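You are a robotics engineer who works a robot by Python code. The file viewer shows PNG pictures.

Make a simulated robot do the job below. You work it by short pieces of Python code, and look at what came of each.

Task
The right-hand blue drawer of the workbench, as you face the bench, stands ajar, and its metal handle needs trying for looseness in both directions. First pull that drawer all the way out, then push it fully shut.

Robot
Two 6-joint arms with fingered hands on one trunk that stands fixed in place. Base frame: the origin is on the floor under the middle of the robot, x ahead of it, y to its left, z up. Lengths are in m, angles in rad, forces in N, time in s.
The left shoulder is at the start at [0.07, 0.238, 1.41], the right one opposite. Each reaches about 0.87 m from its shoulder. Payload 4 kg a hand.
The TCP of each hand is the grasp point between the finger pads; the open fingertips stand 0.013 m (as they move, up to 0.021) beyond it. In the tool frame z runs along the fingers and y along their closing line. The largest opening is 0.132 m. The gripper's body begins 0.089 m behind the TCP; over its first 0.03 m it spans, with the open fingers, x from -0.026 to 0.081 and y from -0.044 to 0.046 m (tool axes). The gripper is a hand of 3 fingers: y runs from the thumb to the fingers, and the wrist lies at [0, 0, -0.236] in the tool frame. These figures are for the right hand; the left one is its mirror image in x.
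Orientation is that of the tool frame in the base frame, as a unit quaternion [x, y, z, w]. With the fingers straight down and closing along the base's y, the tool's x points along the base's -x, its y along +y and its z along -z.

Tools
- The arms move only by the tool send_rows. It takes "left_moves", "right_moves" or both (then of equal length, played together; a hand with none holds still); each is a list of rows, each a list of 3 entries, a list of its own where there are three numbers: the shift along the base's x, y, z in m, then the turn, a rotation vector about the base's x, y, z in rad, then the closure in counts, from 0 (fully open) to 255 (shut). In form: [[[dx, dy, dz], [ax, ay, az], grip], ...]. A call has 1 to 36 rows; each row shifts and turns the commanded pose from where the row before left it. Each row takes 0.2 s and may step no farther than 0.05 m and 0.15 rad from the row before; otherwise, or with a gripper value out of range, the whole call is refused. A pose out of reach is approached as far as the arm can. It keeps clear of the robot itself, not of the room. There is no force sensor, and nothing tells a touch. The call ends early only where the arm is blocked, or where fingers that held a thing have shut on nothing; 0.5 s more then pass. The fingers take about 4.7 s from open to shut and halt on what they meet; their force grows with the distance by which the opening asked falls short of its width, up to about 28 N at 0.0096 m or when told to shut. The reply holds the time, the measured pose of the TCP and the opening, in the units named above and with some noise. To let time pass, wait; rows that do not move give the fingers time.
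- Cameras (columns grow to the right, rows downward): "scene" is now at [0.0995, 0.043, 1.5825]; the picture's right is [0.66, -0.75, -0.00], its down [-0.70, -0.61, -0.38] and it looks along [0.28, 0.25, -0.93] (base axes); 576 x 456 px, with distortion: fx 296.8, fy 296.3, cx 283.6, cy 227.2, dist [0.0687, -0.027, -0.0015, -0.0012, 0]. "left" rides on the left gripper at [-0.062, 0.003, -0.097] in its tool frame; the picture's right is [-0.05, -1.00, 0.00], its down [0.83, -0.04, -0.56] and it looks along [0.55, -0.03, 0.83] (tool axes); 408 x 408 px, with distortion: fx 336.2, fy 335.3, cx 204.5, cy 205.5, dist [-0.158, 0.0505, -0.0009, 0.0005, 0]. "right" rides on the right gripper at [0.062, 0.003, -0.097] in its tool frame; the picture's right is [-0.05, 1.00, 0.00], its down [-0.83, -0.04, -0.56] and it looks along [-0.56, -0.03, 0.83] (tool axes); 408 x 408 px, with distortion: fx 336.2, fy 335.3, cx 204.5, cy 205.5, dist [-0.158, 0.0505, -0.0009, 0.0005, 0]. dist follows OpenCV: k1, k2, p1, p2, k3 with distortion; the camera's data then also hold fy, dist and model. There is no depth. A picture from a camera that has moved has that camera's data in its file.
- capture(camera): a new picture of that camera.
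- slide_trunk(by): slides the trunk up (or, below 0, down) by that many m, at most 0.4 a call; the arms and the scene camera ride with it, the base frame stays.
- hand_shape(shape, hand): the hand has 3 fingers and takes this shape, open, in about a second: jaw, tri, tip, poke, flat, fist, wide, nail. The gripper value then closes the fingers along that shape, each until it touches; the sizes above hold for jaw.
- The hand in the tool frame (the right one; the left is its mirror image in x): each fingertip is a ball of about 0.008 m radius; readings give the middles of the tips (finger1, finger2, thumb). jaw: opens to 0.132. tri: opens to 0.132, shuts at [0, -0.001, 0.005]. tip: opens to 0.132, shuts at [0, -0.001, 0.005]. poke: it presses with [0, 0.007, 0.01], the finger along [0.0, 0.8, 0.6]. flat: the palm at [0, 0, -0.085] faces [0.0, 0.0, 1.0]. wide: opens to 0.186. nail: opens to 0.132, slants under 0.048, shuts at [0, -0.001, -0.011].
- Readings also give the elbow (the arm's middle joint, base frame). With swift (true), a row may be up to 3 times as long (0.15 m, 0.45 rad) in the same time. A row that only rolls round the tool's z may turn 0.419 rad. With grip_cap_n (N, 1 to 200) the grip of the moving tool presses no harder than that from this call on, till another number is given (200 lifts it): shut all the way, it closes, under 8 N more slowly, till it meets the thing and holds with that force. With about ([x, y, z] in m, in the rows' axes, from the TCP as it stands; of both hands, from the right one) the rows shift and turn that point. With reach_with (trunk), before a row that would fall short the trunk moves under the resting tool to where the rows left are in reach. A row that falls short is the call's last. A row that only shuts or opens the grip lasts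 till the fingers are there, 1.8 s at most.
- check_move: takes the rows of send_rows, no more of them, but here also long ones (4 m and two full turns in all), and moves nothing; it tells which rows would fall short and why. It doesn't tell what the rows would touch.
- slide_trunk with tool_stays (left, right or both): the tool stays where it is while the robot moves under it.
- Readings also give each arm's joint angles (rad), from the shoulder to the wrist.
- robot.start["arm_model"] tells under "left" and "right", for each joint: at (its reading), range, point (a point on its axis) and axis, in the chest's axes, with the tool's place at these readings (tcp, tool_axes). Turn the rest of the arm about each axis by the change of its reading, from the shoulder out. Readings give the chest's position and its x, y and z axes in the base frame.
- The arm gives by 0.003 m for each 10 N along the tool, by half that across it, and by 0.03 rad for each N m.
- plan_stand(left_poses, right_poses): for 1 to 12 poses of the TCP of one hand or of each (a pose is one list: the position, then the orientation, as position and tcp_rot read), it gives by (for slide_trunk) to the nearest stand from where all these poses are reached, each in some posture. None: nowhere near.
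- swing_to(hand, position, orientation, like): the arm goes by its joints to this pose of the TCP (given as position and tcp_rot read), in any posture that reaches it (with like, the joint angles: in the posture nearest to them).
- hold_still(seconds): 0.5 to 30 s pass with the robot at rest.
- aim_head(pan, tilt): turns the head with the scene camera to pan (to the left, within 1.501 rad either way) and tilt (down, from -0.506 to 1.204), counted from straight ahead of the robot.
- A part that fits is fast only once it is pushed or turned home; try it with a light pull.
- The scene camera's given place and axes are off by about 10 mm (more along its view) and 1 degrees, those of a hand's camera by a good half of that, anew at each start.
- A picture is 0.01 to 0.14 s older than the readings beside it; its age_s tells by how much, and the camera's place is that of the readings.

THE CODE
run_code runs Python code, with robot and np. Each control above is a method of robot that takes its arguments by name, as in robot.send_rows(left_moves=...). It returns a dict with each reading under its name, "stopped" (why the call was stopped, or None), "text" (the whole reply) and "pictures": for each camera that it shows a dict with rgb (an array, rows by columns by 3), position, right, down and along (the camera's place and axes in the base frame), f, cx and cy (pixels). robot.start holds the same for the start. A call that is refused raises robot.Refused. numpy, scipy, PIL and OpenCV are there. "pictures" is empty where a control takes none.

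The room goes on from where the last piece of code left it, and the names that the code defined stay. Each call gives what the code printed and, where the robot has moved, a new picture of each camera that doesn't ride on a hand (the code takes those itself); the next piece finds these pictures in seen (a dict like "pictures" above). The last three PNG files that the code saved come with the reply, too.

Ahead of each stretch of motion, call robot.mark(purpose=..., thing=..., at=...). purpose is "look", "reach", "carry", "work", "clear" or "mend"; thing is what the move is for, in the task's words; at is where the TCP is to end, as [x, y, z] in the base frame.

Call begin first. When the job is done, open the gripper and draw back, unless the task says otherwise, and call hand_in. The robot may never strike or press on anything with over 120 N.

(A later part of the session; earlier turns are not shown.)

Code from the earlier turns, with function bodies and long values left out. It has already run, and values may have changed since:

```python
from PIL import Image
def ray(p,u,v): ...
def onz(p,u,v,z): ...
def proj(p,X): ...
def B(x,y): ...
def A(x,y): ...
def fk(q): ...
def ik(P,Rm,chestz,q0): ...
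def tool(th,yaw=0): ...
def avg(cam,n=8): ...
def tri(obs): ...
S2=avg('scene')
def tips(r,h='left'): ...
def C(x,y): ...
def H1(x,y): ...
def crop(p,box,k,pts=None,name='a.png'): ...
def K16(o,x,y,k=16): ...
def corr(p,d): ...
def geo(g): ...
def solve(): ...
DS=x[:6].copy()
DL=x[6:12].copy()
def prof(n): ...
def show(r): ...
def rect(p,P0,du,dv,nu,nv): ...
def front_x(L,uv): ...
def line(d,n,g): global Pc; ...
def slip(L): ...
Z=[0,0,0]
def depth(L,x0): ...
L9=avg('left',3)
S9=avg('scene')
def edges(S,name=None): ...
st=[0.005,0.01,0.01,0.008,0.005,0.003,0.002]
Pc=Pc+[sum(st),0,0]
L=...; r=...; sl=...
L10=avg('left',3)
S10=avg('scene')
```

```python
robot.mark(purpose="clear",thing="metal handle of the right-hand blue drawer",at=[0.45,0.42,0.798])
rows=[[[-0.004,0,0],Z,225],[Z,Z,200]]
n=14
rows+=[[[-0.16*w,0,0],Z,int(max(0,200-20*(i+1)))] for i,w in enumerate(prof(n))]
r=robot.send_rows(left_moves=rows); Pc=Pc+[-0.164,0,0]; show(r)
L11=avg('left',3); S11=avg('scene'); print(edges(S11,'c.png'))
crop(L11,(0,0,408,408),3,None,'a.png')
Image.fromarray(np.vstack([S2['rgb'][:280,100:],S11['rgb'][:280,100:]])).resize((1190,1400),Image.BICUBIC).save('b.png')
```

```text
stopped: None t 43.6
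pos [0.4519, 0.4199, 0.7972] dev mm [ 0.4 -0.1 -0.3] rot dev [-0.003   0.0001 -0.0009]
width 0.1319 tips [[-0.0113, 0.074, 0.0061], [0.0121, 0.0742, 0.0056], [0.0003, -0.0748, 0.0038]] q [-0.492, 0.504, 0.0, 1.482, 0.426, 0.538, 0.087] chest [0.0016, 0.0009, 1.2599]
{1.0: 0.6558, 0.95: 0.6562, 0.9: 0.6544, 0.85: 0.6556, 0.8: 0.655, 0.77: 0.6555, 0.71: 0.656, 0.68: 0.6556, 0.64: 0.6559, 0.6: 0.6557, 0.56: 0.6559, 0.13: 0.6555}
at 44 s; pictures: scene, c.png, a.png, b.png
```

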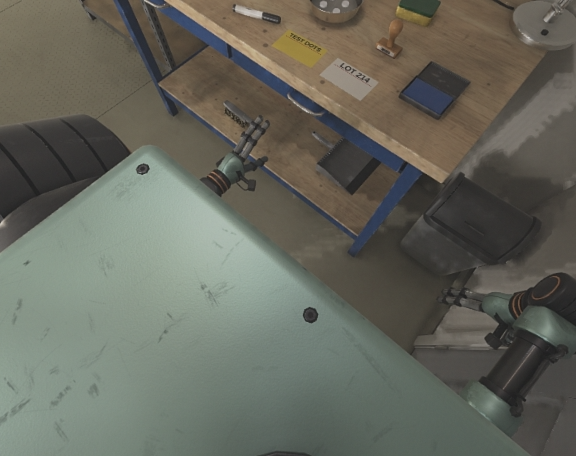

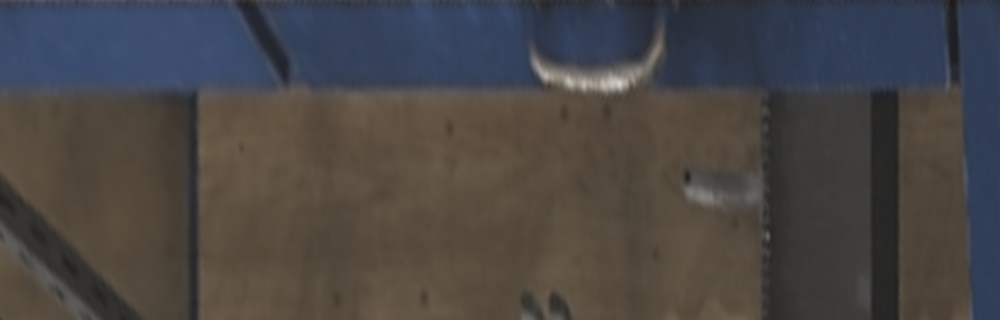

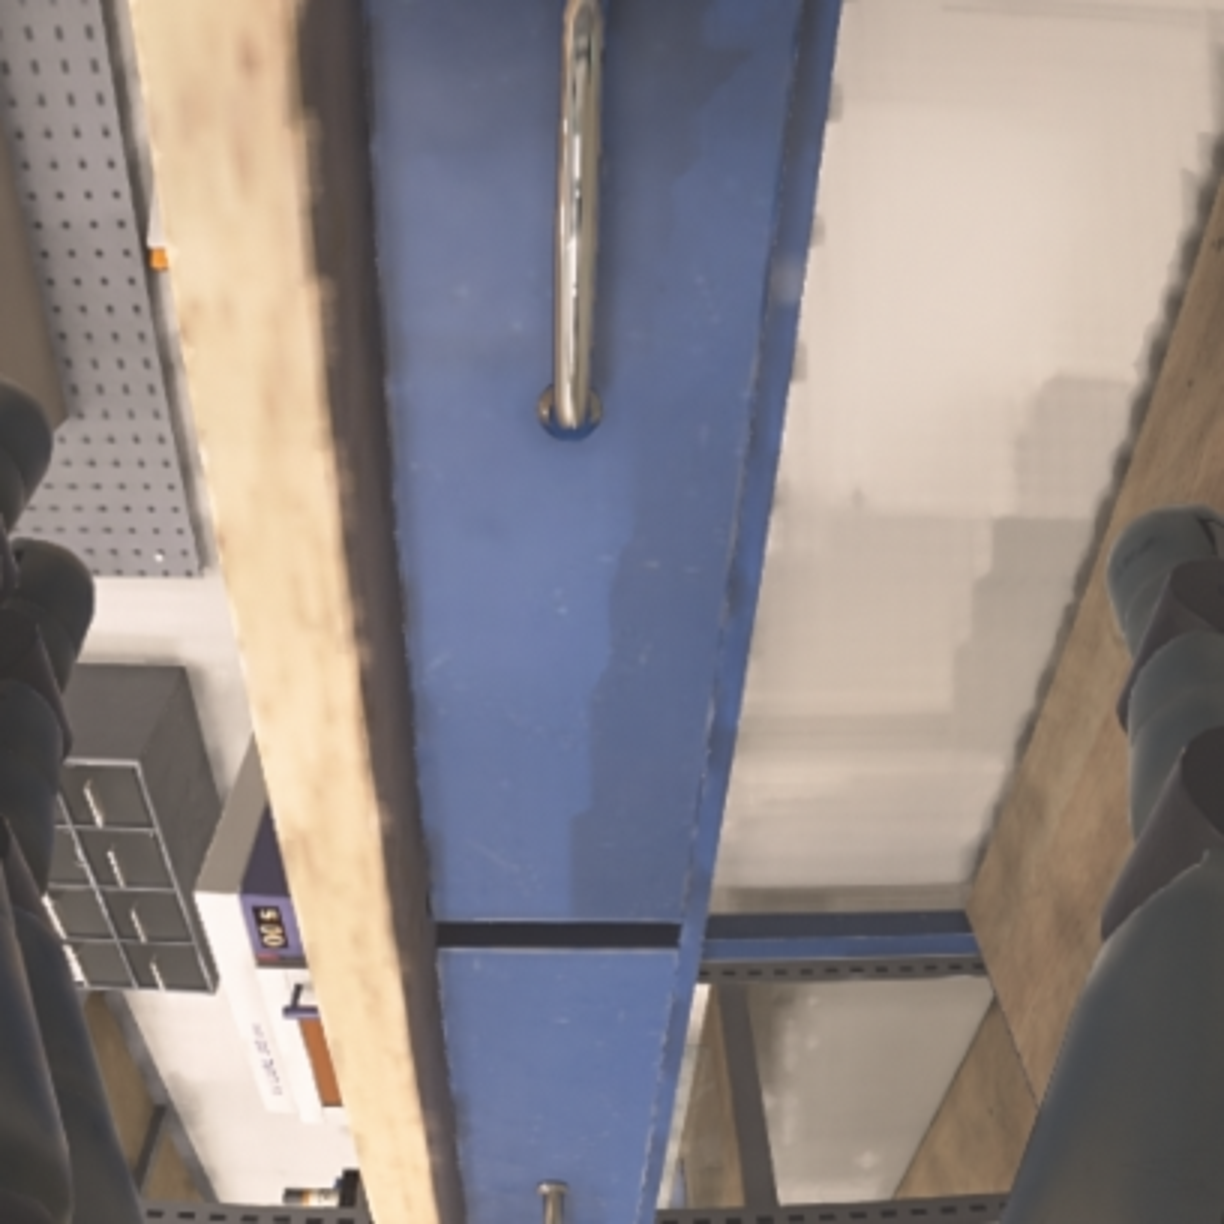

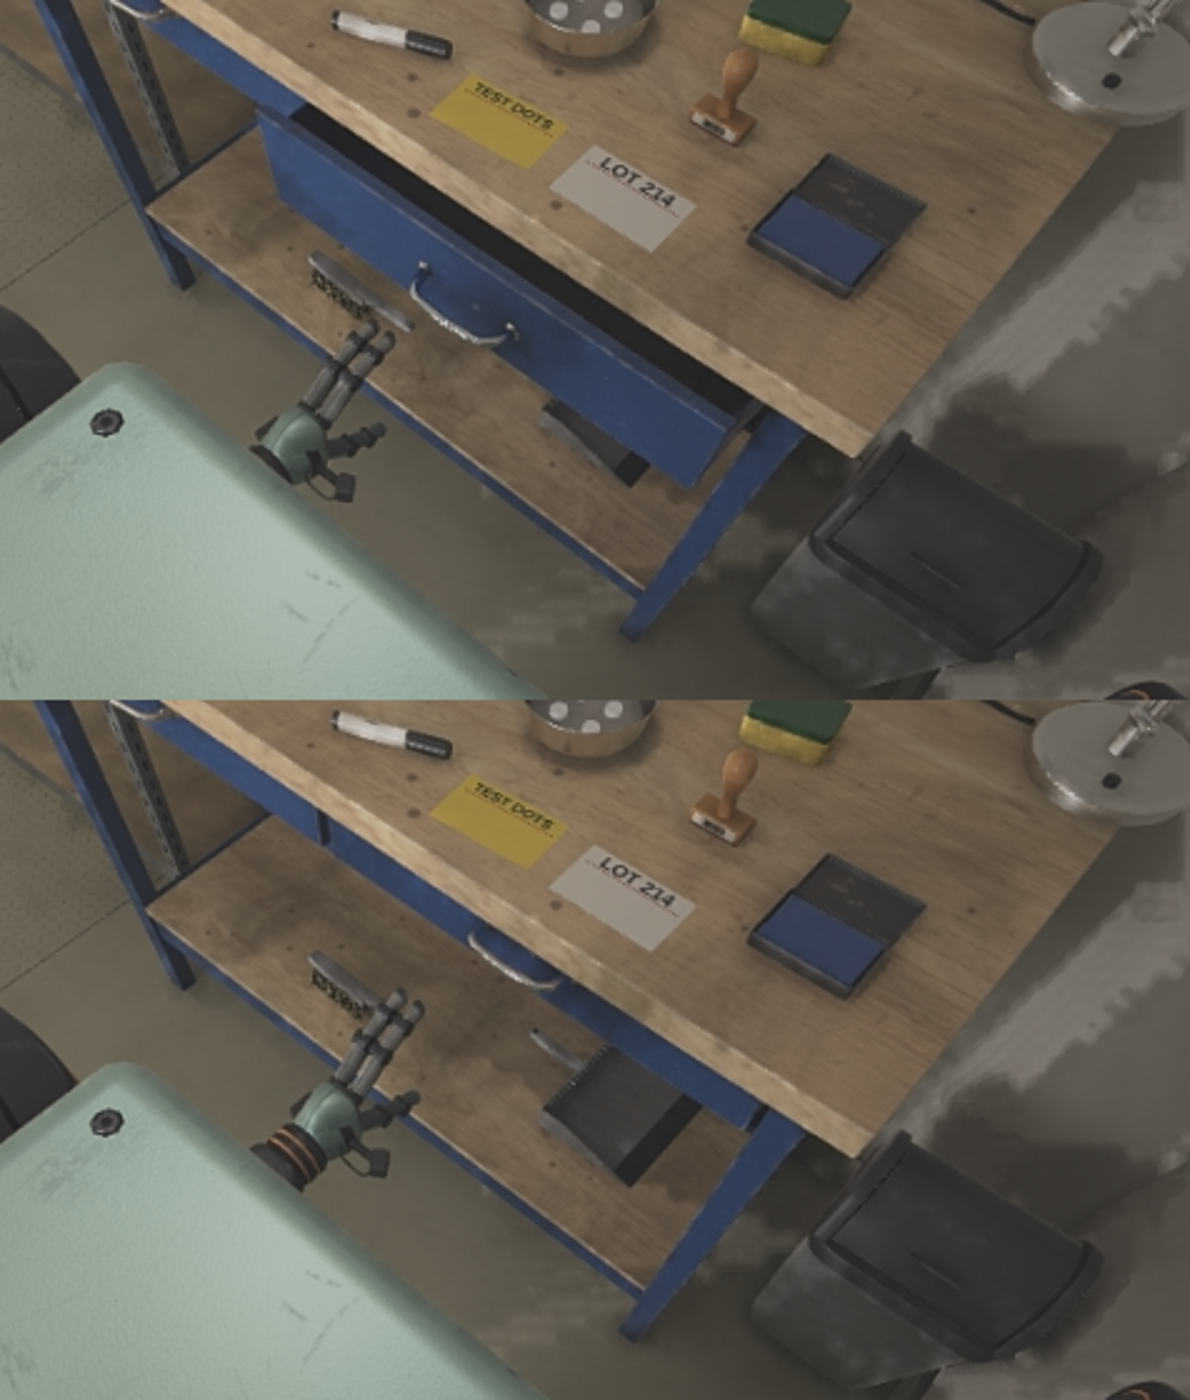

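Request:
hand_in()

```text
Handed in.
```

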